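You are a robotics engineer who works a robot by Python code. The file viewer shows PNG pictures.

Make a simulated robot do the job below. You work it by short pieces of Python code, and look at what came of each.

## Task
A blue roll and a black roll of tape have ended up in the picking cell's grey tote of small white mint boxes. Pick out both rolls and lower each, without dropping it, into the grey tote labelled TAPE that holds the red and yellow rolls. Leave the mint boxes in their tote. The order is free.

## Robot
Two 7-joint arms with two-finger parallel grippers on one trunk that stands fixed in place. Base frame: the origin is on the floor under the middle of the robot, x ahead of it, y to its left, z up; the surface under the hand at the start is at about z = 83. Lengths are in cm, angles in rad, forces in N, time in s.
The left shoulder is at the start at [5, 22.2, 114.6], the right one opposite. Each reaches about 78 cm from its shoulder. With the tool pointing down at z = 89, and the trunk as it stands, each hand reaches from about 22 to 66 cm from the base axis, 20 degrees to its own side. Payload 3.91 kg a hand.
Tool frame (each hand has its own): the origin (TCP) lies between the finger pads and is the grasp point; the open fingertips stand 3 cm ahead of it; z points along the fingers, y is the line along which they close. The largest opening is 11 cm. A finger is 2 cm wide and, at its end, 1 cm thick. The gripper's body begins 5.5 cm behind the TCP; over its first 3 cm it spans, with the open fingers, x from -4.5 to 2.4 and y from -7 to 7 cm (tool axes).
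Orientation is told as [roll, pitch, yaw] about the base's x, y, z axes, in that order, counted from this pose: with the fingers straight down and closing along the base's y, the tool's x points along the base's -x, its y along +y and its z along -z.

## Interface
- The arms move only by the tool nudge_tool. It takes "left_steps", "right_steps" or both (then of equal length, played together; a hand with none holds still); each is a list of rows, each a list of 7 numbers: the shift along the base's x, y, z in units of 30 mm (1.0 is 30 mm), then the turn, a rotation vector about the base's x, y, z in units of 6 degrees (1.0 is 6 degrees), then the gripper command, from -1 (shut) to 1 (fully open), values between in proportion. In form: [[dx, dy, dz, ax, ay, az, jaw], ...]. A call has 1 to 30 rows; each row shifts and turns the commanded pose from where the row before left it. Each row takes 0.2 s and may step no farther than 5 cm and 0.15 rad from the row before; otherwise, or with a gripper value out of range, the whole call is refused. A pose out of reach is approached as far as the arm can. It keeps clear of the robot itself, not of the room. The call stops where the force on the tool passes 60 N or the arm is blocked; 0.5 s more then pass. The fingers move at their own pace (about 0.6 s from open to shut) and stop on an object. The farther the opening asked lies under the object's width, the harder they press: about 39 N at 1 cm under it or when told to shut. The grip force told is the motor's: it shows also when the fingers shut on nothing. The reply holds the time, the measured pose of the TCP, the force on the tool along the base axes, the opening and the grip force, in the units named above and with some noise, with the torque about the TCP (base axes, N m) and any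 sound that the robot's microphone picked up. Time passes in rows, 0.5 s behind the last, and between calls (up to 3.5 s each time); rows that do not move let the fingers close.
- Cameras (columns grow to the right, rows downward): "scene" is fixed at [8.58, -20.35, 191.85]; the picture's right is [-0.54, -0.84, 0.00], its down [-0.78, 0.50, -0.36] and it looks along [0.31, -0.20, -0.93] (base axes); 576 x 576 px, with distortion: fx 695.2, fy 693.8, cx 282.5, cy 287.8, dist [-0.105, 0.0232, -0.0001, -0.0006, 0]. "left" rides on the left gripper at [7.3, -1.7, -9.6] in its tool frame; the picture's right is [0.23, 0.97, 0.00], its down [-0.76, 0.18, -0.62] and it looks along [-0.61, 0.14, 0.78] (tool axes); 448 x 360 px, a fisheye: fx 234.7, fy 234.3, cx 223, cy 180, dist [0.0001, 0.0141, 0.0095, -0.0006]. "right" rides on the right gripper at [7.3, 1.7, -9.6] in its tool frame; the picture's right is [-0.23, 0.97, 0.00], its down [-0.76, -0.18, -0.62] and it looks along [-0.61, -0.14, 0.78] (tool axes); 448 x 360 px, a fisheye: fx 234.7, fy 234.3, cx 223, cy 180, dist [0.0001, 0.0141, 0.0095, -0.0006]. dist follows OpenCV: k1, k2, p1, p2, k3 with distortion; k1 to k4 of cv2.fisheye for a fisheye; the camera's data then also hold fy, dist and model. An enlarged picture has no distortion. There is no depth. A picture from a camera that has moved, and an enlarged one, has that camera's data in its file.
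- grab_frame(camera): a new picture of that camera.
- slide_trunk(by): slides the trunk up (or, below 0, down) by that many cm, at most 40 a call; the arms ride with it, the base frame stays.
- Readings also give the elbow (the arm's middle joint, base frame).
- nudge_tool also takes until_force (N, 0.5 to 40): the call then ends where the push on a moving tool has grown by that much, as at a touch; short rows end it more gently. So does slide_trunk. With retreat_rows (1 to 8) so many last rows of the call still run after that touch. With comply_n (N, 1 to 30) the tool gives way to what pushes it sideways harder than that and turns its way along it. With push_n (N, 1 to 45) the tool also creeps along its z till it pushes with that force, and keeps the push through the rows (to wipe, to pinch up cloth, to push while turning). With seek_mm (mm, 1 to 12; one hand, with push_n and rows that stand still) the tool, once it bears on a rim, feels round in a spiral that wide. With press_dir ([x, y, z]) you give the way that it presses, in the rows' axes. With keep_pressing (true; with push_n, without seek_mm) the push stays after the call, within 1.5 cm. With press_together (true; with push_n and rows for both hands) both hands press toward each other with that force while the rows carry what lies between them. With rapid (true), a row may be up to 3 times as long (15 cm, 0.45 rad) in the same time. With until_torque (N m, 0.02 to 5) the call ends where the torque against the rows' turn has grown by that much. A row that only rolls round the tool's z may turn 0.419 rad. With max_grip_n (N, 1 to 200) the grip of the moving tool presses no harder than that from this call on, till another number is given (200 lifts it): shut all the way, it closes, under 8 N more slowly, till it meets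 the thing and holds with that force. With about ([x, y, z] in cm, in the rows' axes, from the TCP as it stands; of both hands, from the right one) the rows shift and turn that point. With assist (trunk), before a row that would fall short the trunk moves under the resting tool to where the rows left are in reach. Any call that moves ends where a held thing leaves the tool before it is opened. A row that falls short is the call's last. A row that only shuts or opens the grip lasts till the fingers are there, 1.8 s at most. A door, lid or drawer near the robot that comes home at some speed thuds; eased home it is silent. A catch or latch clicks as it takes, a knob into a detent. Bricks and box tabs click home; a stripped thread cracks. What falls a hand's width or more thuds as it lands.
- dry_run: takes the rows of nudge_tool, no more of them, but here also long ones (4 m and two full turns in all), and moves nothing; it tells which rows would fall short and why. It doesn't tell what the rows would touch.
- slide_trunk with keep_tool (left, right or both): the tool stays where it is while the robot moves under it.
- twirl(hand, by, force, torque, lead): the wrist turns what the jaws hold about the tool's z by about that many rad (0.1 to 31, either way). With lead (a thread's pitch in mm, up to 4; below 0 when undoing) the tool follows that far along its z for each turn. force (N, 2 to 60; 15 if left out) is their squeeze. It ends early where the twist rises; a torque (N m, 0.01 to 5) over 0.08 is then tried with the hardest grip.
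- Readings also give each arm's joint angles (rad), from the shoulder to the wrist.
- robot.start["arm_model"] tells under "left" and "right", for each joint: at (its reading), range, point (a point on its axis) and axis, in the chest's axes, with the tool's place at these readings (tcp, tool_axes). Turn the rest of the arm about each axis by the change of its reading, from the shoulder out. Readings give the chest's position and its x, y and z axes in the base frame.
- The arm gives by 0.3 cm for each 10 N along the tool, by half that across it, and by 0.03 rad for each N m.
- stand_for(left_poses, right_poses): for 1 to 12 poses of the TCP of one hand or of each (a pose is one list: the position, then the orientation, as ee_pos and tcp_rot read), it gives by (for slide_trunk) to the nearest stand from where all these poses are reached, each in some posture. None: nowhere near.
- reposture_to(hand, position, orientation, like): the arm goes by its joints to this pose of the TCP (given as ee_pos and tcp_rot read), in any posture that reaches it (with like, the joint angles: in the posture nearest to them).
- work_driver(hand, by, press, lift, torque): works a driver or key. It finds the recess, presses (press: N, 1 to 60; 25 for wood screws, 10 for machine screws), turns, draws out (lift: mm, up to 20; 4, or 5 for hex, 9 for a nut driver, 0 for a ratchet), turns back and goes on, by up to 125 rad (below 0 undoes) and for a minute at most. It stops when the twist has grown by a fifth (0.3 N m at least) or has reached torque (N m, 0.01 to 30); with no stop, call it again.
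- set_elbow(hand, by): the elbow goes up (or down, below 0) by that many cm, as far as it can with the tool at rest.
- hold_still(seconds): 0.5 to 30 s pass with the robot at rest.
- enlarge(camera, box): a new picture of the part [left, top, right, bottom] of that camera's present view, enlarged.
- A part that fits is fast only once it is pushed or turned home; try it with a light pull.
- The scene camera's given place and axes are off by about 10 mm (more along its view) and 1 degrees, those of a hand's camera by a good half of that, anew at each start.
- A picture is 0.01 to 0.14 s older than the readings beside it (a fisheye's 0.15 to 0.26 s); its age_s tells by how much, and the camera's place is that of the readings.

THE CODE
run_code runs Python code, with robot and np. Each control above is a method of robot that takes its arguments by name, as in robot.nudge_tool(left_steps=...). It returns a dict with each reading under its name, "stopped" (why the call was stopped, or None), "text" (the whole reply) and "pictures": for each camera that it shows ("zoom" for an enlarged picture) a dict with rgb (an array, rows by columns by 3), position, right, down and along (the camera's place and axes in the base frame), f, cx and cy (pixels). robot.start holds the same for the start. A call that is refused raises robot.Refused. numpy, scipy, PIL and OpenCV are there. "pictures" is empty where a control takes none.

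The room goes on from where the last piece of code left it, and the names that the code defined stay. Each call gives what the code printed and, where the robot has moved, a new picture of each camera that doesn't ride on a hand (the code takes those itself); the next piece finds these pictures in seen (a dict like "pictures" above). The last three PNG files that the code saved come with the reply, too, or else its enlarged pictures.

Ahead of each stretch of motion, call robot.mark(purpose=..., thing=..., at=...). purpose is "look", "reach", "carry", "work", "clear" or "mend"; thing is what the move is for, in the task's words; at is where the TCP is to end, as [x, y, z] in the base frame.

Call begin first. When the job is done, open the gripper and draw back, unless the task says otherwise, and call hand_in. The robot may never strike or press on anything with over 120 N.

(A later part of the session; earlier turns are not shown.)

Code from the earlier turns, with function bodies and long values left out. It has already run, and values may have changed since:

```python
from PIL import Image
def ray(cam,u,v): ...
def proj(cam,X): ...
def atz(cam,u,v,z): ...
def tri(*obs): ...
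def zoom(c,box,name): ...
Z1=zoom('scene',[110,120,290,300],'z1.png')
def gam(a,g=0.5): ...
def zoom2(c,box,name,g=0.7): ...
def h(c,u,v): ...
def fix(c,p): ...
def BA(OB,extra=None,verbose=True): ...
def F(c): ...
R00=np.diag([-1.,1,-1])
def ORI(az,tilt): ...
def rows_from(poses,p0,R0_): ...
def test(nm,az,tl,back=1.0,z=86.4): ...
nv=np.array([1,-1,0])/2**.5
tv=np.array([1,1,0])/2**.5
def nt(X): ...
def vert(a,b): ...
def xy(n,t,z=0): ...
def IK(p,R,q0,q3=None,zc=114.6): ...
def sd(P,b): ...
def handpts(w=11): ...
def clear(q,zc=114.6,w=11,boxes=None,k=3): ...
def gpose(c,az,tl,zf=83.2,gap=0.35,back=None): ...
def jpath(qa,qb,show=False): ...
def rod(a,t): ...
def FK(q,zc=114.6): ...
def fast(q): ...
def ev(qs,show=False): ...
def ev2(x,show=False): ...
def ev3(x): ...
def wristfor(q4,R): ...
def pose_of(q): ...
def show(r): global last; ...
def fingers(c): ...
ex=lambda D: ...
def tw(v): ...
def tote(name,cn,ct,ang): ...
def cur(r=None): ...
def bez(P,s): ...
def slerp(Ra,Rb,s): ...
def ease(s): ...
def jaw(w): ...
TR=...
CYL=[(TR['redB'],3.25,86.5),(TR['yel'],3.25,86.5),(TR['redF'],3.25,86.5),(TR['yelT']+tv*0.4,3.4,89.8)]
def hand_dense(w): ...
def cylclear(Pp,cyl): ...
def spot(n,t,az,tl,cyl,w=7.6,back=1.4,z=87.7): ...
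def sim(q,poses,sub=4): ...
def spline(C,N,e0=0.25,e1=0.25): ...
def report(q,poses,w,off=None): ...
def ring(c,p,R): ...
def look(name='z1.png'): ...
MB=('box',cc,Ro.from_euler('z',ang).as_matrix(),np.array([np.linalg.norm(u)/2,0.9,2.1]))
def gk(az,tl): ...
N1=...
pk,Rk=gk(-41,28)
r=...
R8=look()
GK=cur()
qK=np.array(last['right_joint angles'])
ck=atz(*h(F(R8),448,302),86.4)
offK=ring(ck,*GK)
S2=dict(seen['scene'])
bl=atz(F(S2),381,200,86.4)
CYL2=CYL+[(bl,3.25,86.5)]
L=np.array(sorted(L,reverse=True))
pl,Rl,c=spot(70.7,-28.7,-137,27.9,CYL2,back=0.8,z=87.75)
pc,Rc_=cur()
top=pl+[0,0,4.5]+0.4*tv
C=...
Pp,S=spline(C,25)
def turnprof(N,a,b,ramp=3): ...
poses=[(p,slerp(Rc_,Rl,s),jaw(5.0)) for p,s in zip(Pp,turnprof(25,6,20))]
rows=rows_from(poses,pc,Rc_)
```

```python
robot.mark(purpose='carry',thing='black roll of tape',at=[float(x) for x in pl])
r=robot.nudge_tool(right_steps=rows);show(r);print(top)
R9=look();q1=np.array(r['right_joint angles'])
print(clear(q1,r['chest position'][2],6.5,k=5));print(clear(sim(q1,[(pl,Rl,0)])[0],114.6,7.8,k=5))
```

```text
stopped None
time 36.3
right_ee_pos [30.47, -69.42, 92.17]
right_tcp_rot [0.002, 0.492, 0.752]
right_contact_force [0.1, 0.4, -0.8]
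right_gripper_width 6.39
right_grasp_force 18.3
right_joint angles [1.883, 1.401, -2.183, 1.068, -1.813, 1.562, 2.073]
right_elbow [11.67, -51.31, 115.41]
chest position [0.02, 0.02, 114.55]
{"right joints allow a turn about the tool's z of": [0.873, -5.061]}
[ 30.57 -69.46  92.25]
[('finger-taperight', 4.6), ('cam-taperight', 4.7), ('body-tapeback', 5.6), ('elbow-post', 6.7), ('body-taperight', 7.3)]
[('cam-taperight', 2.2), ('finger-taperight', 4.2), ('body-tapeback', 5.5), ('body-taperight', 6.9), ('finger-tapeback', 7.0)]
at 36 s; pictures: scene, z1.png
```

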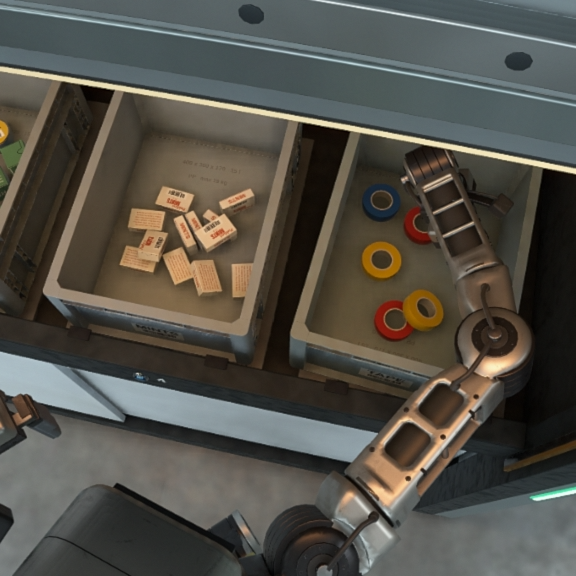

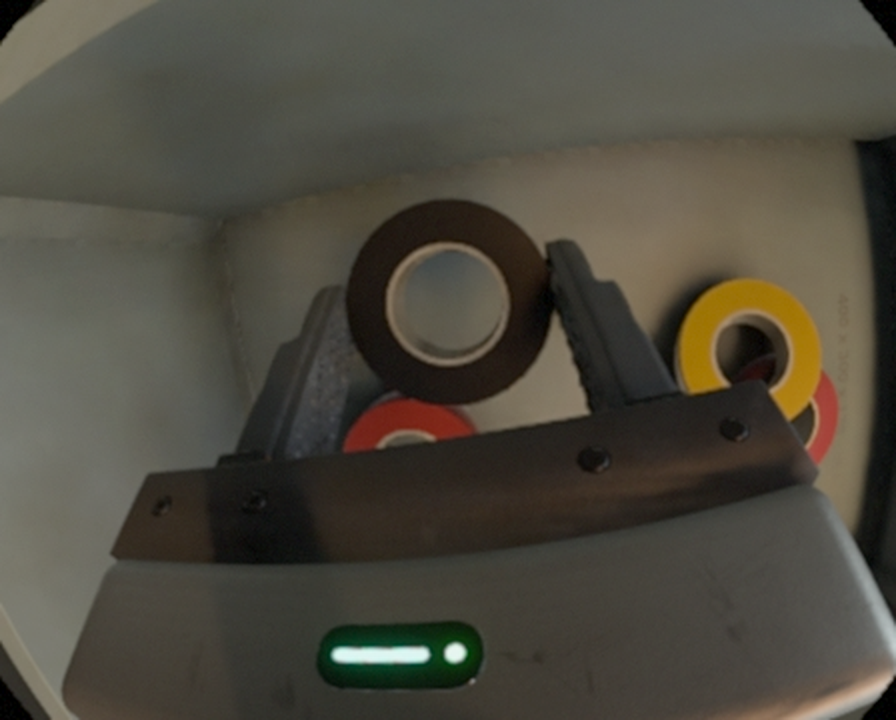

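```python
pc,Rc_=cur();cfin=xy(70.7,-28.7)
e=[atz(*h(F(R9),*uv),86.3) for uv in [(400,398),(440,405),(470,428),(360,418)]]
dd=[np.linalg.norm((a-cfin)[:2]).round(2) for a in e]
print([np.linalg.norm((a-TR['redB'])[:2]).round(2) for a in e],dd,nt(atz(*h(F(R9),500,158),84.5)),nt(atz(*h(F(R9),752,353),87.8)))
if min(dd)>4.0:
    end=pl-[0,0,0.45]
    poses=[(bez([pc,pl+[0,0,2],end],1-(1-s)**1.6),Rl,jaw(5.0)) for s in np.linspace(0,1,13)[1:]]
    r=robot.nudge_tool(right_steps=rows_from(poses,pc,Rc_),until_force=3);show(r)
    R10=look()
```

```text
[np.float64(3.21), np.float64(3.49), np.float64(3.7), np.float64(2.79)] [np.float64(5.18), np.float64(4.84), np.float64(5.77), np.float64(7.01)] [ 67.85 -34.1   84.5 ] [ 59.36 -24.14  87.8 ]
stopped stopped in row 12 (right hand): the force on the tool changed by as much as was asked; the commanded pose now lies on the row's line, as far along as the tool got
time 39.3
right_ee_pos [30.39, -69.85, 87.7]
right_tcp_rot [0.004, 0.482, 0.752]
right_contact_force [-0.3, 1.0, -0.1]
right_gripper_width 6.39
right_grasp_force 19.1
right_joint angles [1.649, 1.367, -2.087, 0.998, -1.752, 1.435, 2.082]
right_elbow [12.91, -50.84, 114.21]
chest position [0.02, 0.03, 114.54]
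{"right joints allow a turn about the tool's z of": [0.873, -5.061], 'stopped in row 12 (right hand)': "the force on the tool changed by as much as was asked; the commanded pose now lies on the row's line, as far along as the tool got"}
at 39 s; pictures: scene, z1.png
```

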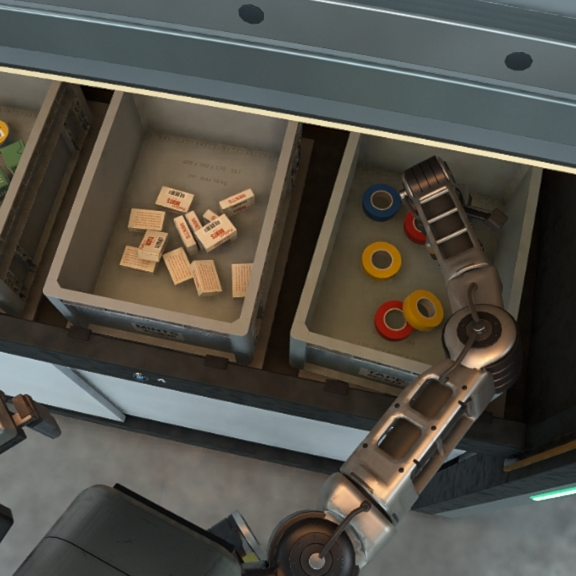

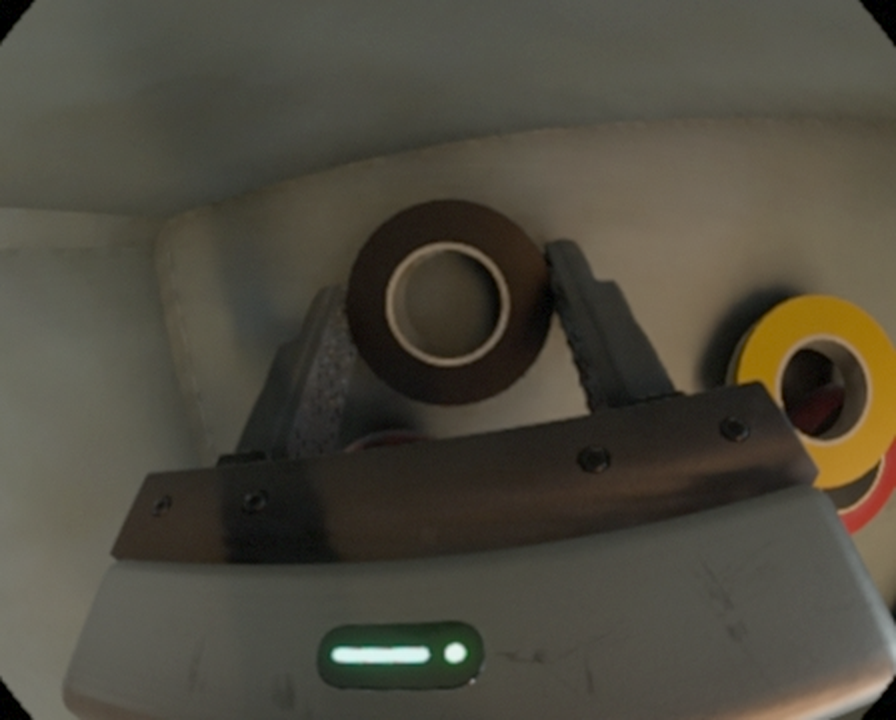

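```python
pc,Rc_=cur();q1=np.array(last['right_joint angles'])
endp=xy(66,-12,113);Re=ORI(-112,12)
Pp,S=spline([pc,pc+[0,0,7]+0.5*tv,xy(70,-23,106),endp],14)
poses=[(p,slerp(Rc_,Re,s),jaw(8.0) if p[2]<92 else 1.0) for p,s in zip(Pp,turnprof(14,5,13))]
rows=rows_from(poses,pc,Rc_);cl=[clear(q,114.6,11,k=1)[0] for q in sim(q1,poses)];print(cl)
dr=robot.dry_run(right_steps=rows)['text'];print(dr)
if min(c[1] for c in cl)>1.5 and dr.startswith('every'):
    robot.mark(purpose='clear',thing='black roll of tape',at=[float(x) for x in endp])
    r=robot.nudge_tool(right_steps=[[0,0,0,0,0,0,jaw(8.0)]]+rows);show(r)
    R11=look()
    zoom2('scene',[320,130,550,360],'z2.png')
    z=zoom('scene',[110,120,290,300],'z3.png')
    Image.fromarray(np.hstack([Z1['rgb'],z['rgb']])).save('z3.png')
```

```text
[('cam-taperight', 2.2), ('cam-taperight', 2.9), ('cam-taperight', 4.4), ('finger-tapeback', 5.6), ('finger-tapeback', 6.0), ('finger-tapeback', 6.4), ('elbow-post', 6.9), ('elbow-post', 6.9), ('elbow-post', 7.0), ('elbow-post', 7.4), ('elbow-post', 7.9), ('elbow-post', 8.2), ('elbow-post', 8.4), ('elbow-post', 8.5)]
every row is in reach
stopped None
time 43.0
right_ee_pos [38.19, -55.18, 113.13]
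right_tcp_rot [0.0, 0.21, 1.183]
right_contact_force [-0.3, 0.4, 0.1]
right_gripper_width 11.0
right_grasp_force 0.1
right_joint angles [2.358, 1.285, -2.004, 1.339, -1.656, 2.012, 1.902]
right_elbow [12.7, -50.06, 121.18]
chest position [0.02, 0.03, 114.55]
{"right joints allow a turn about the tool's z of": [1.047, -4.887]}
(576, 576, 3) {'position': array([  8.58, -20.35, 191.85]), 'right': array([-0.54, -0.84,  0.  ]), 'down': array([-0.78,  0.5 , -0.36]), 'along': array([ 0.31, -0.2 , -0.93]), 'f': 2194.0, 'cx': 551.5, 'cy': 537.0, 'age_s': 0.026}
at 43 s; pictures: scene, z1.png, z2.png, z3.png
```

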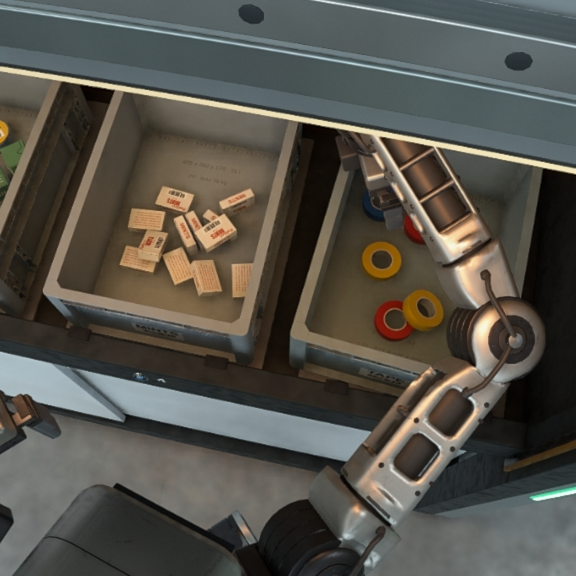

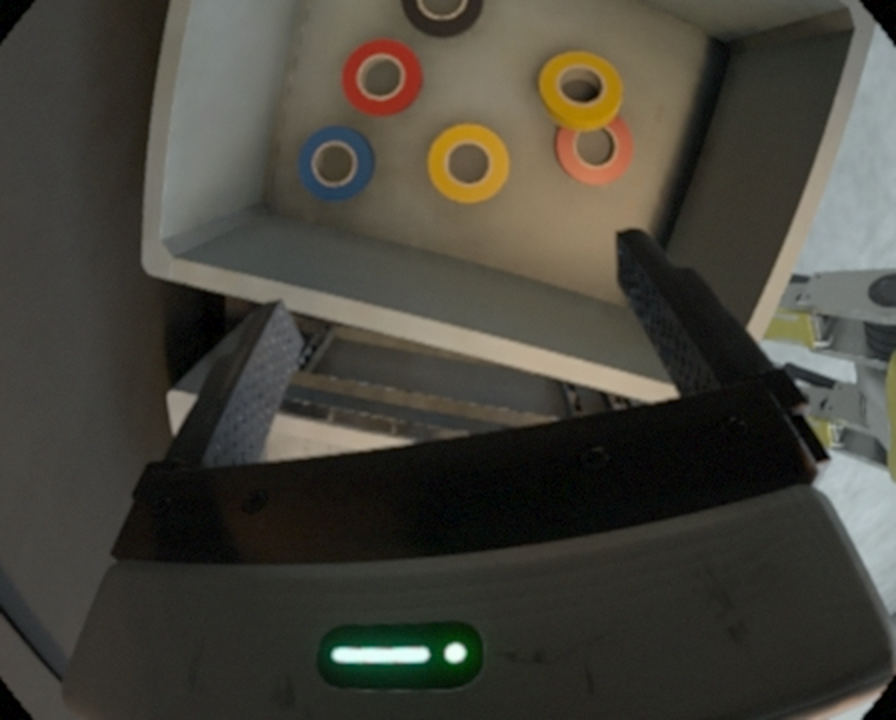

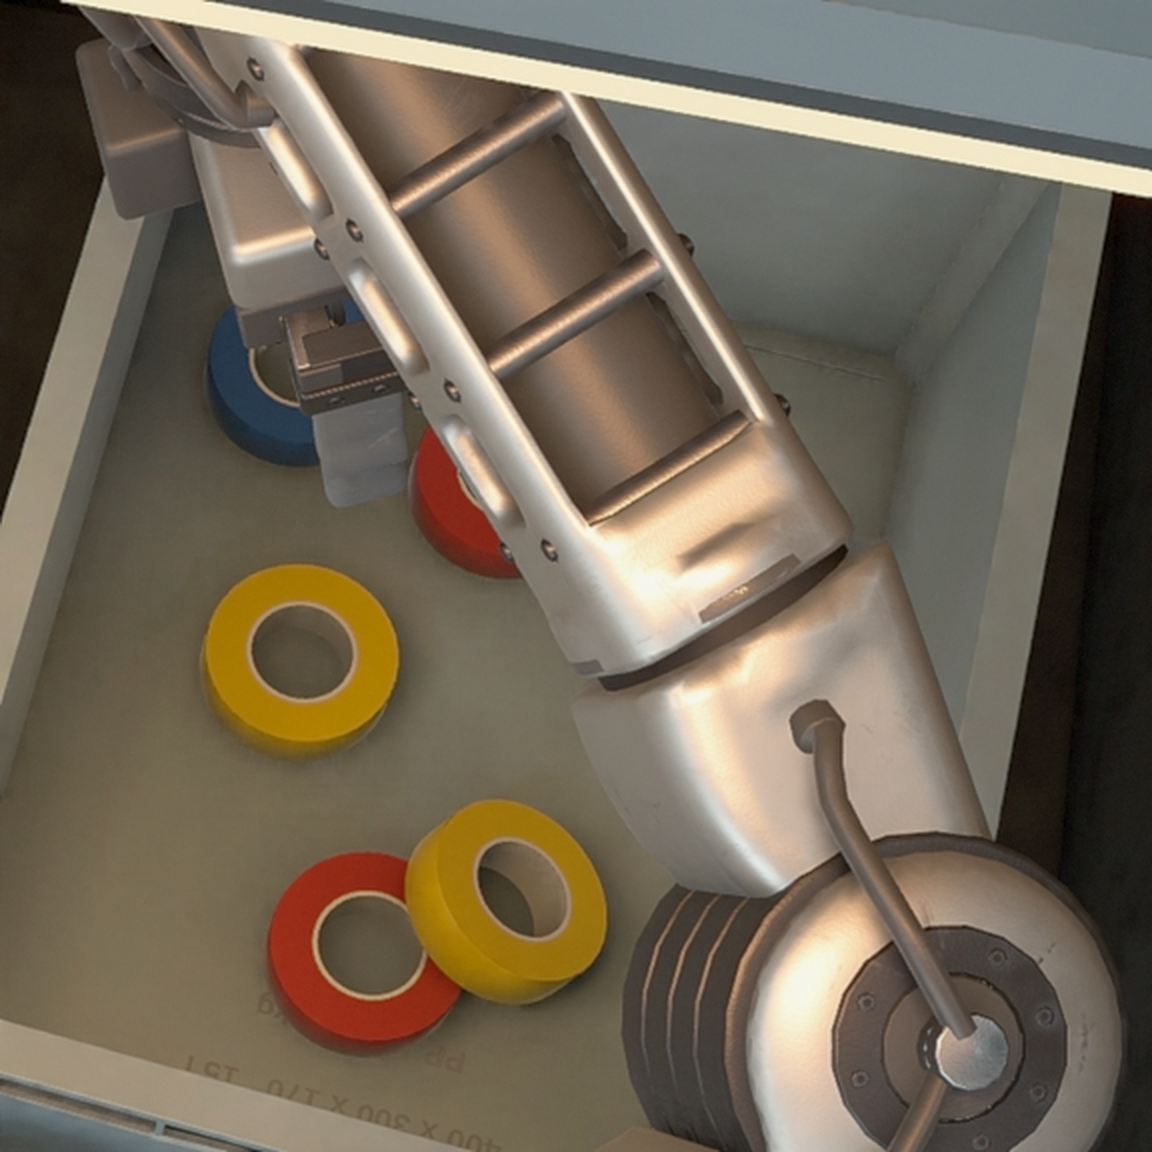

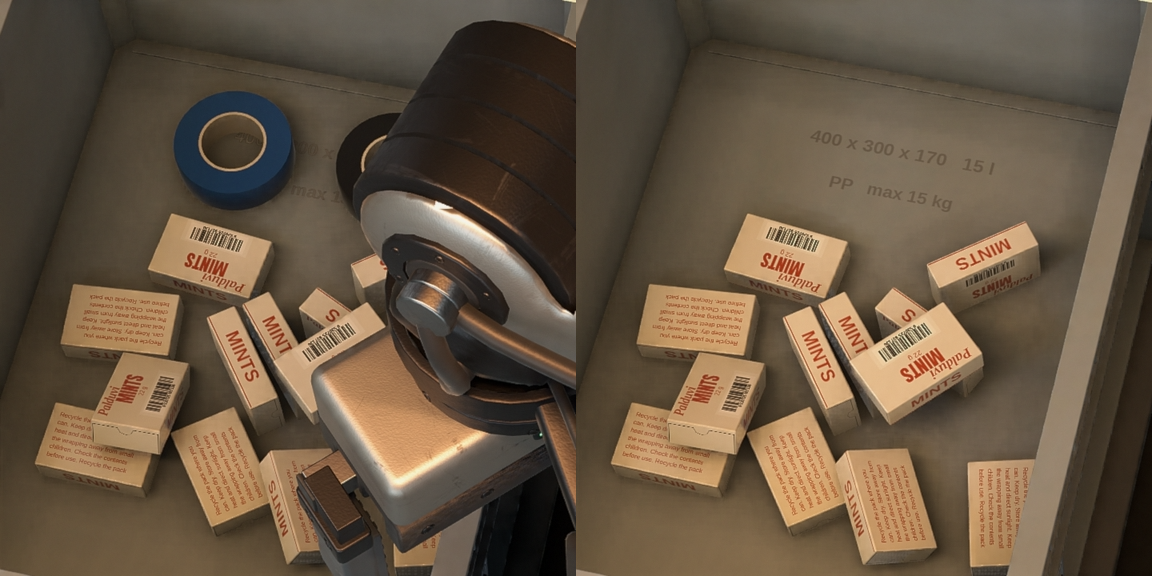

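Request:
hand_in()

```text
Handed in.
```

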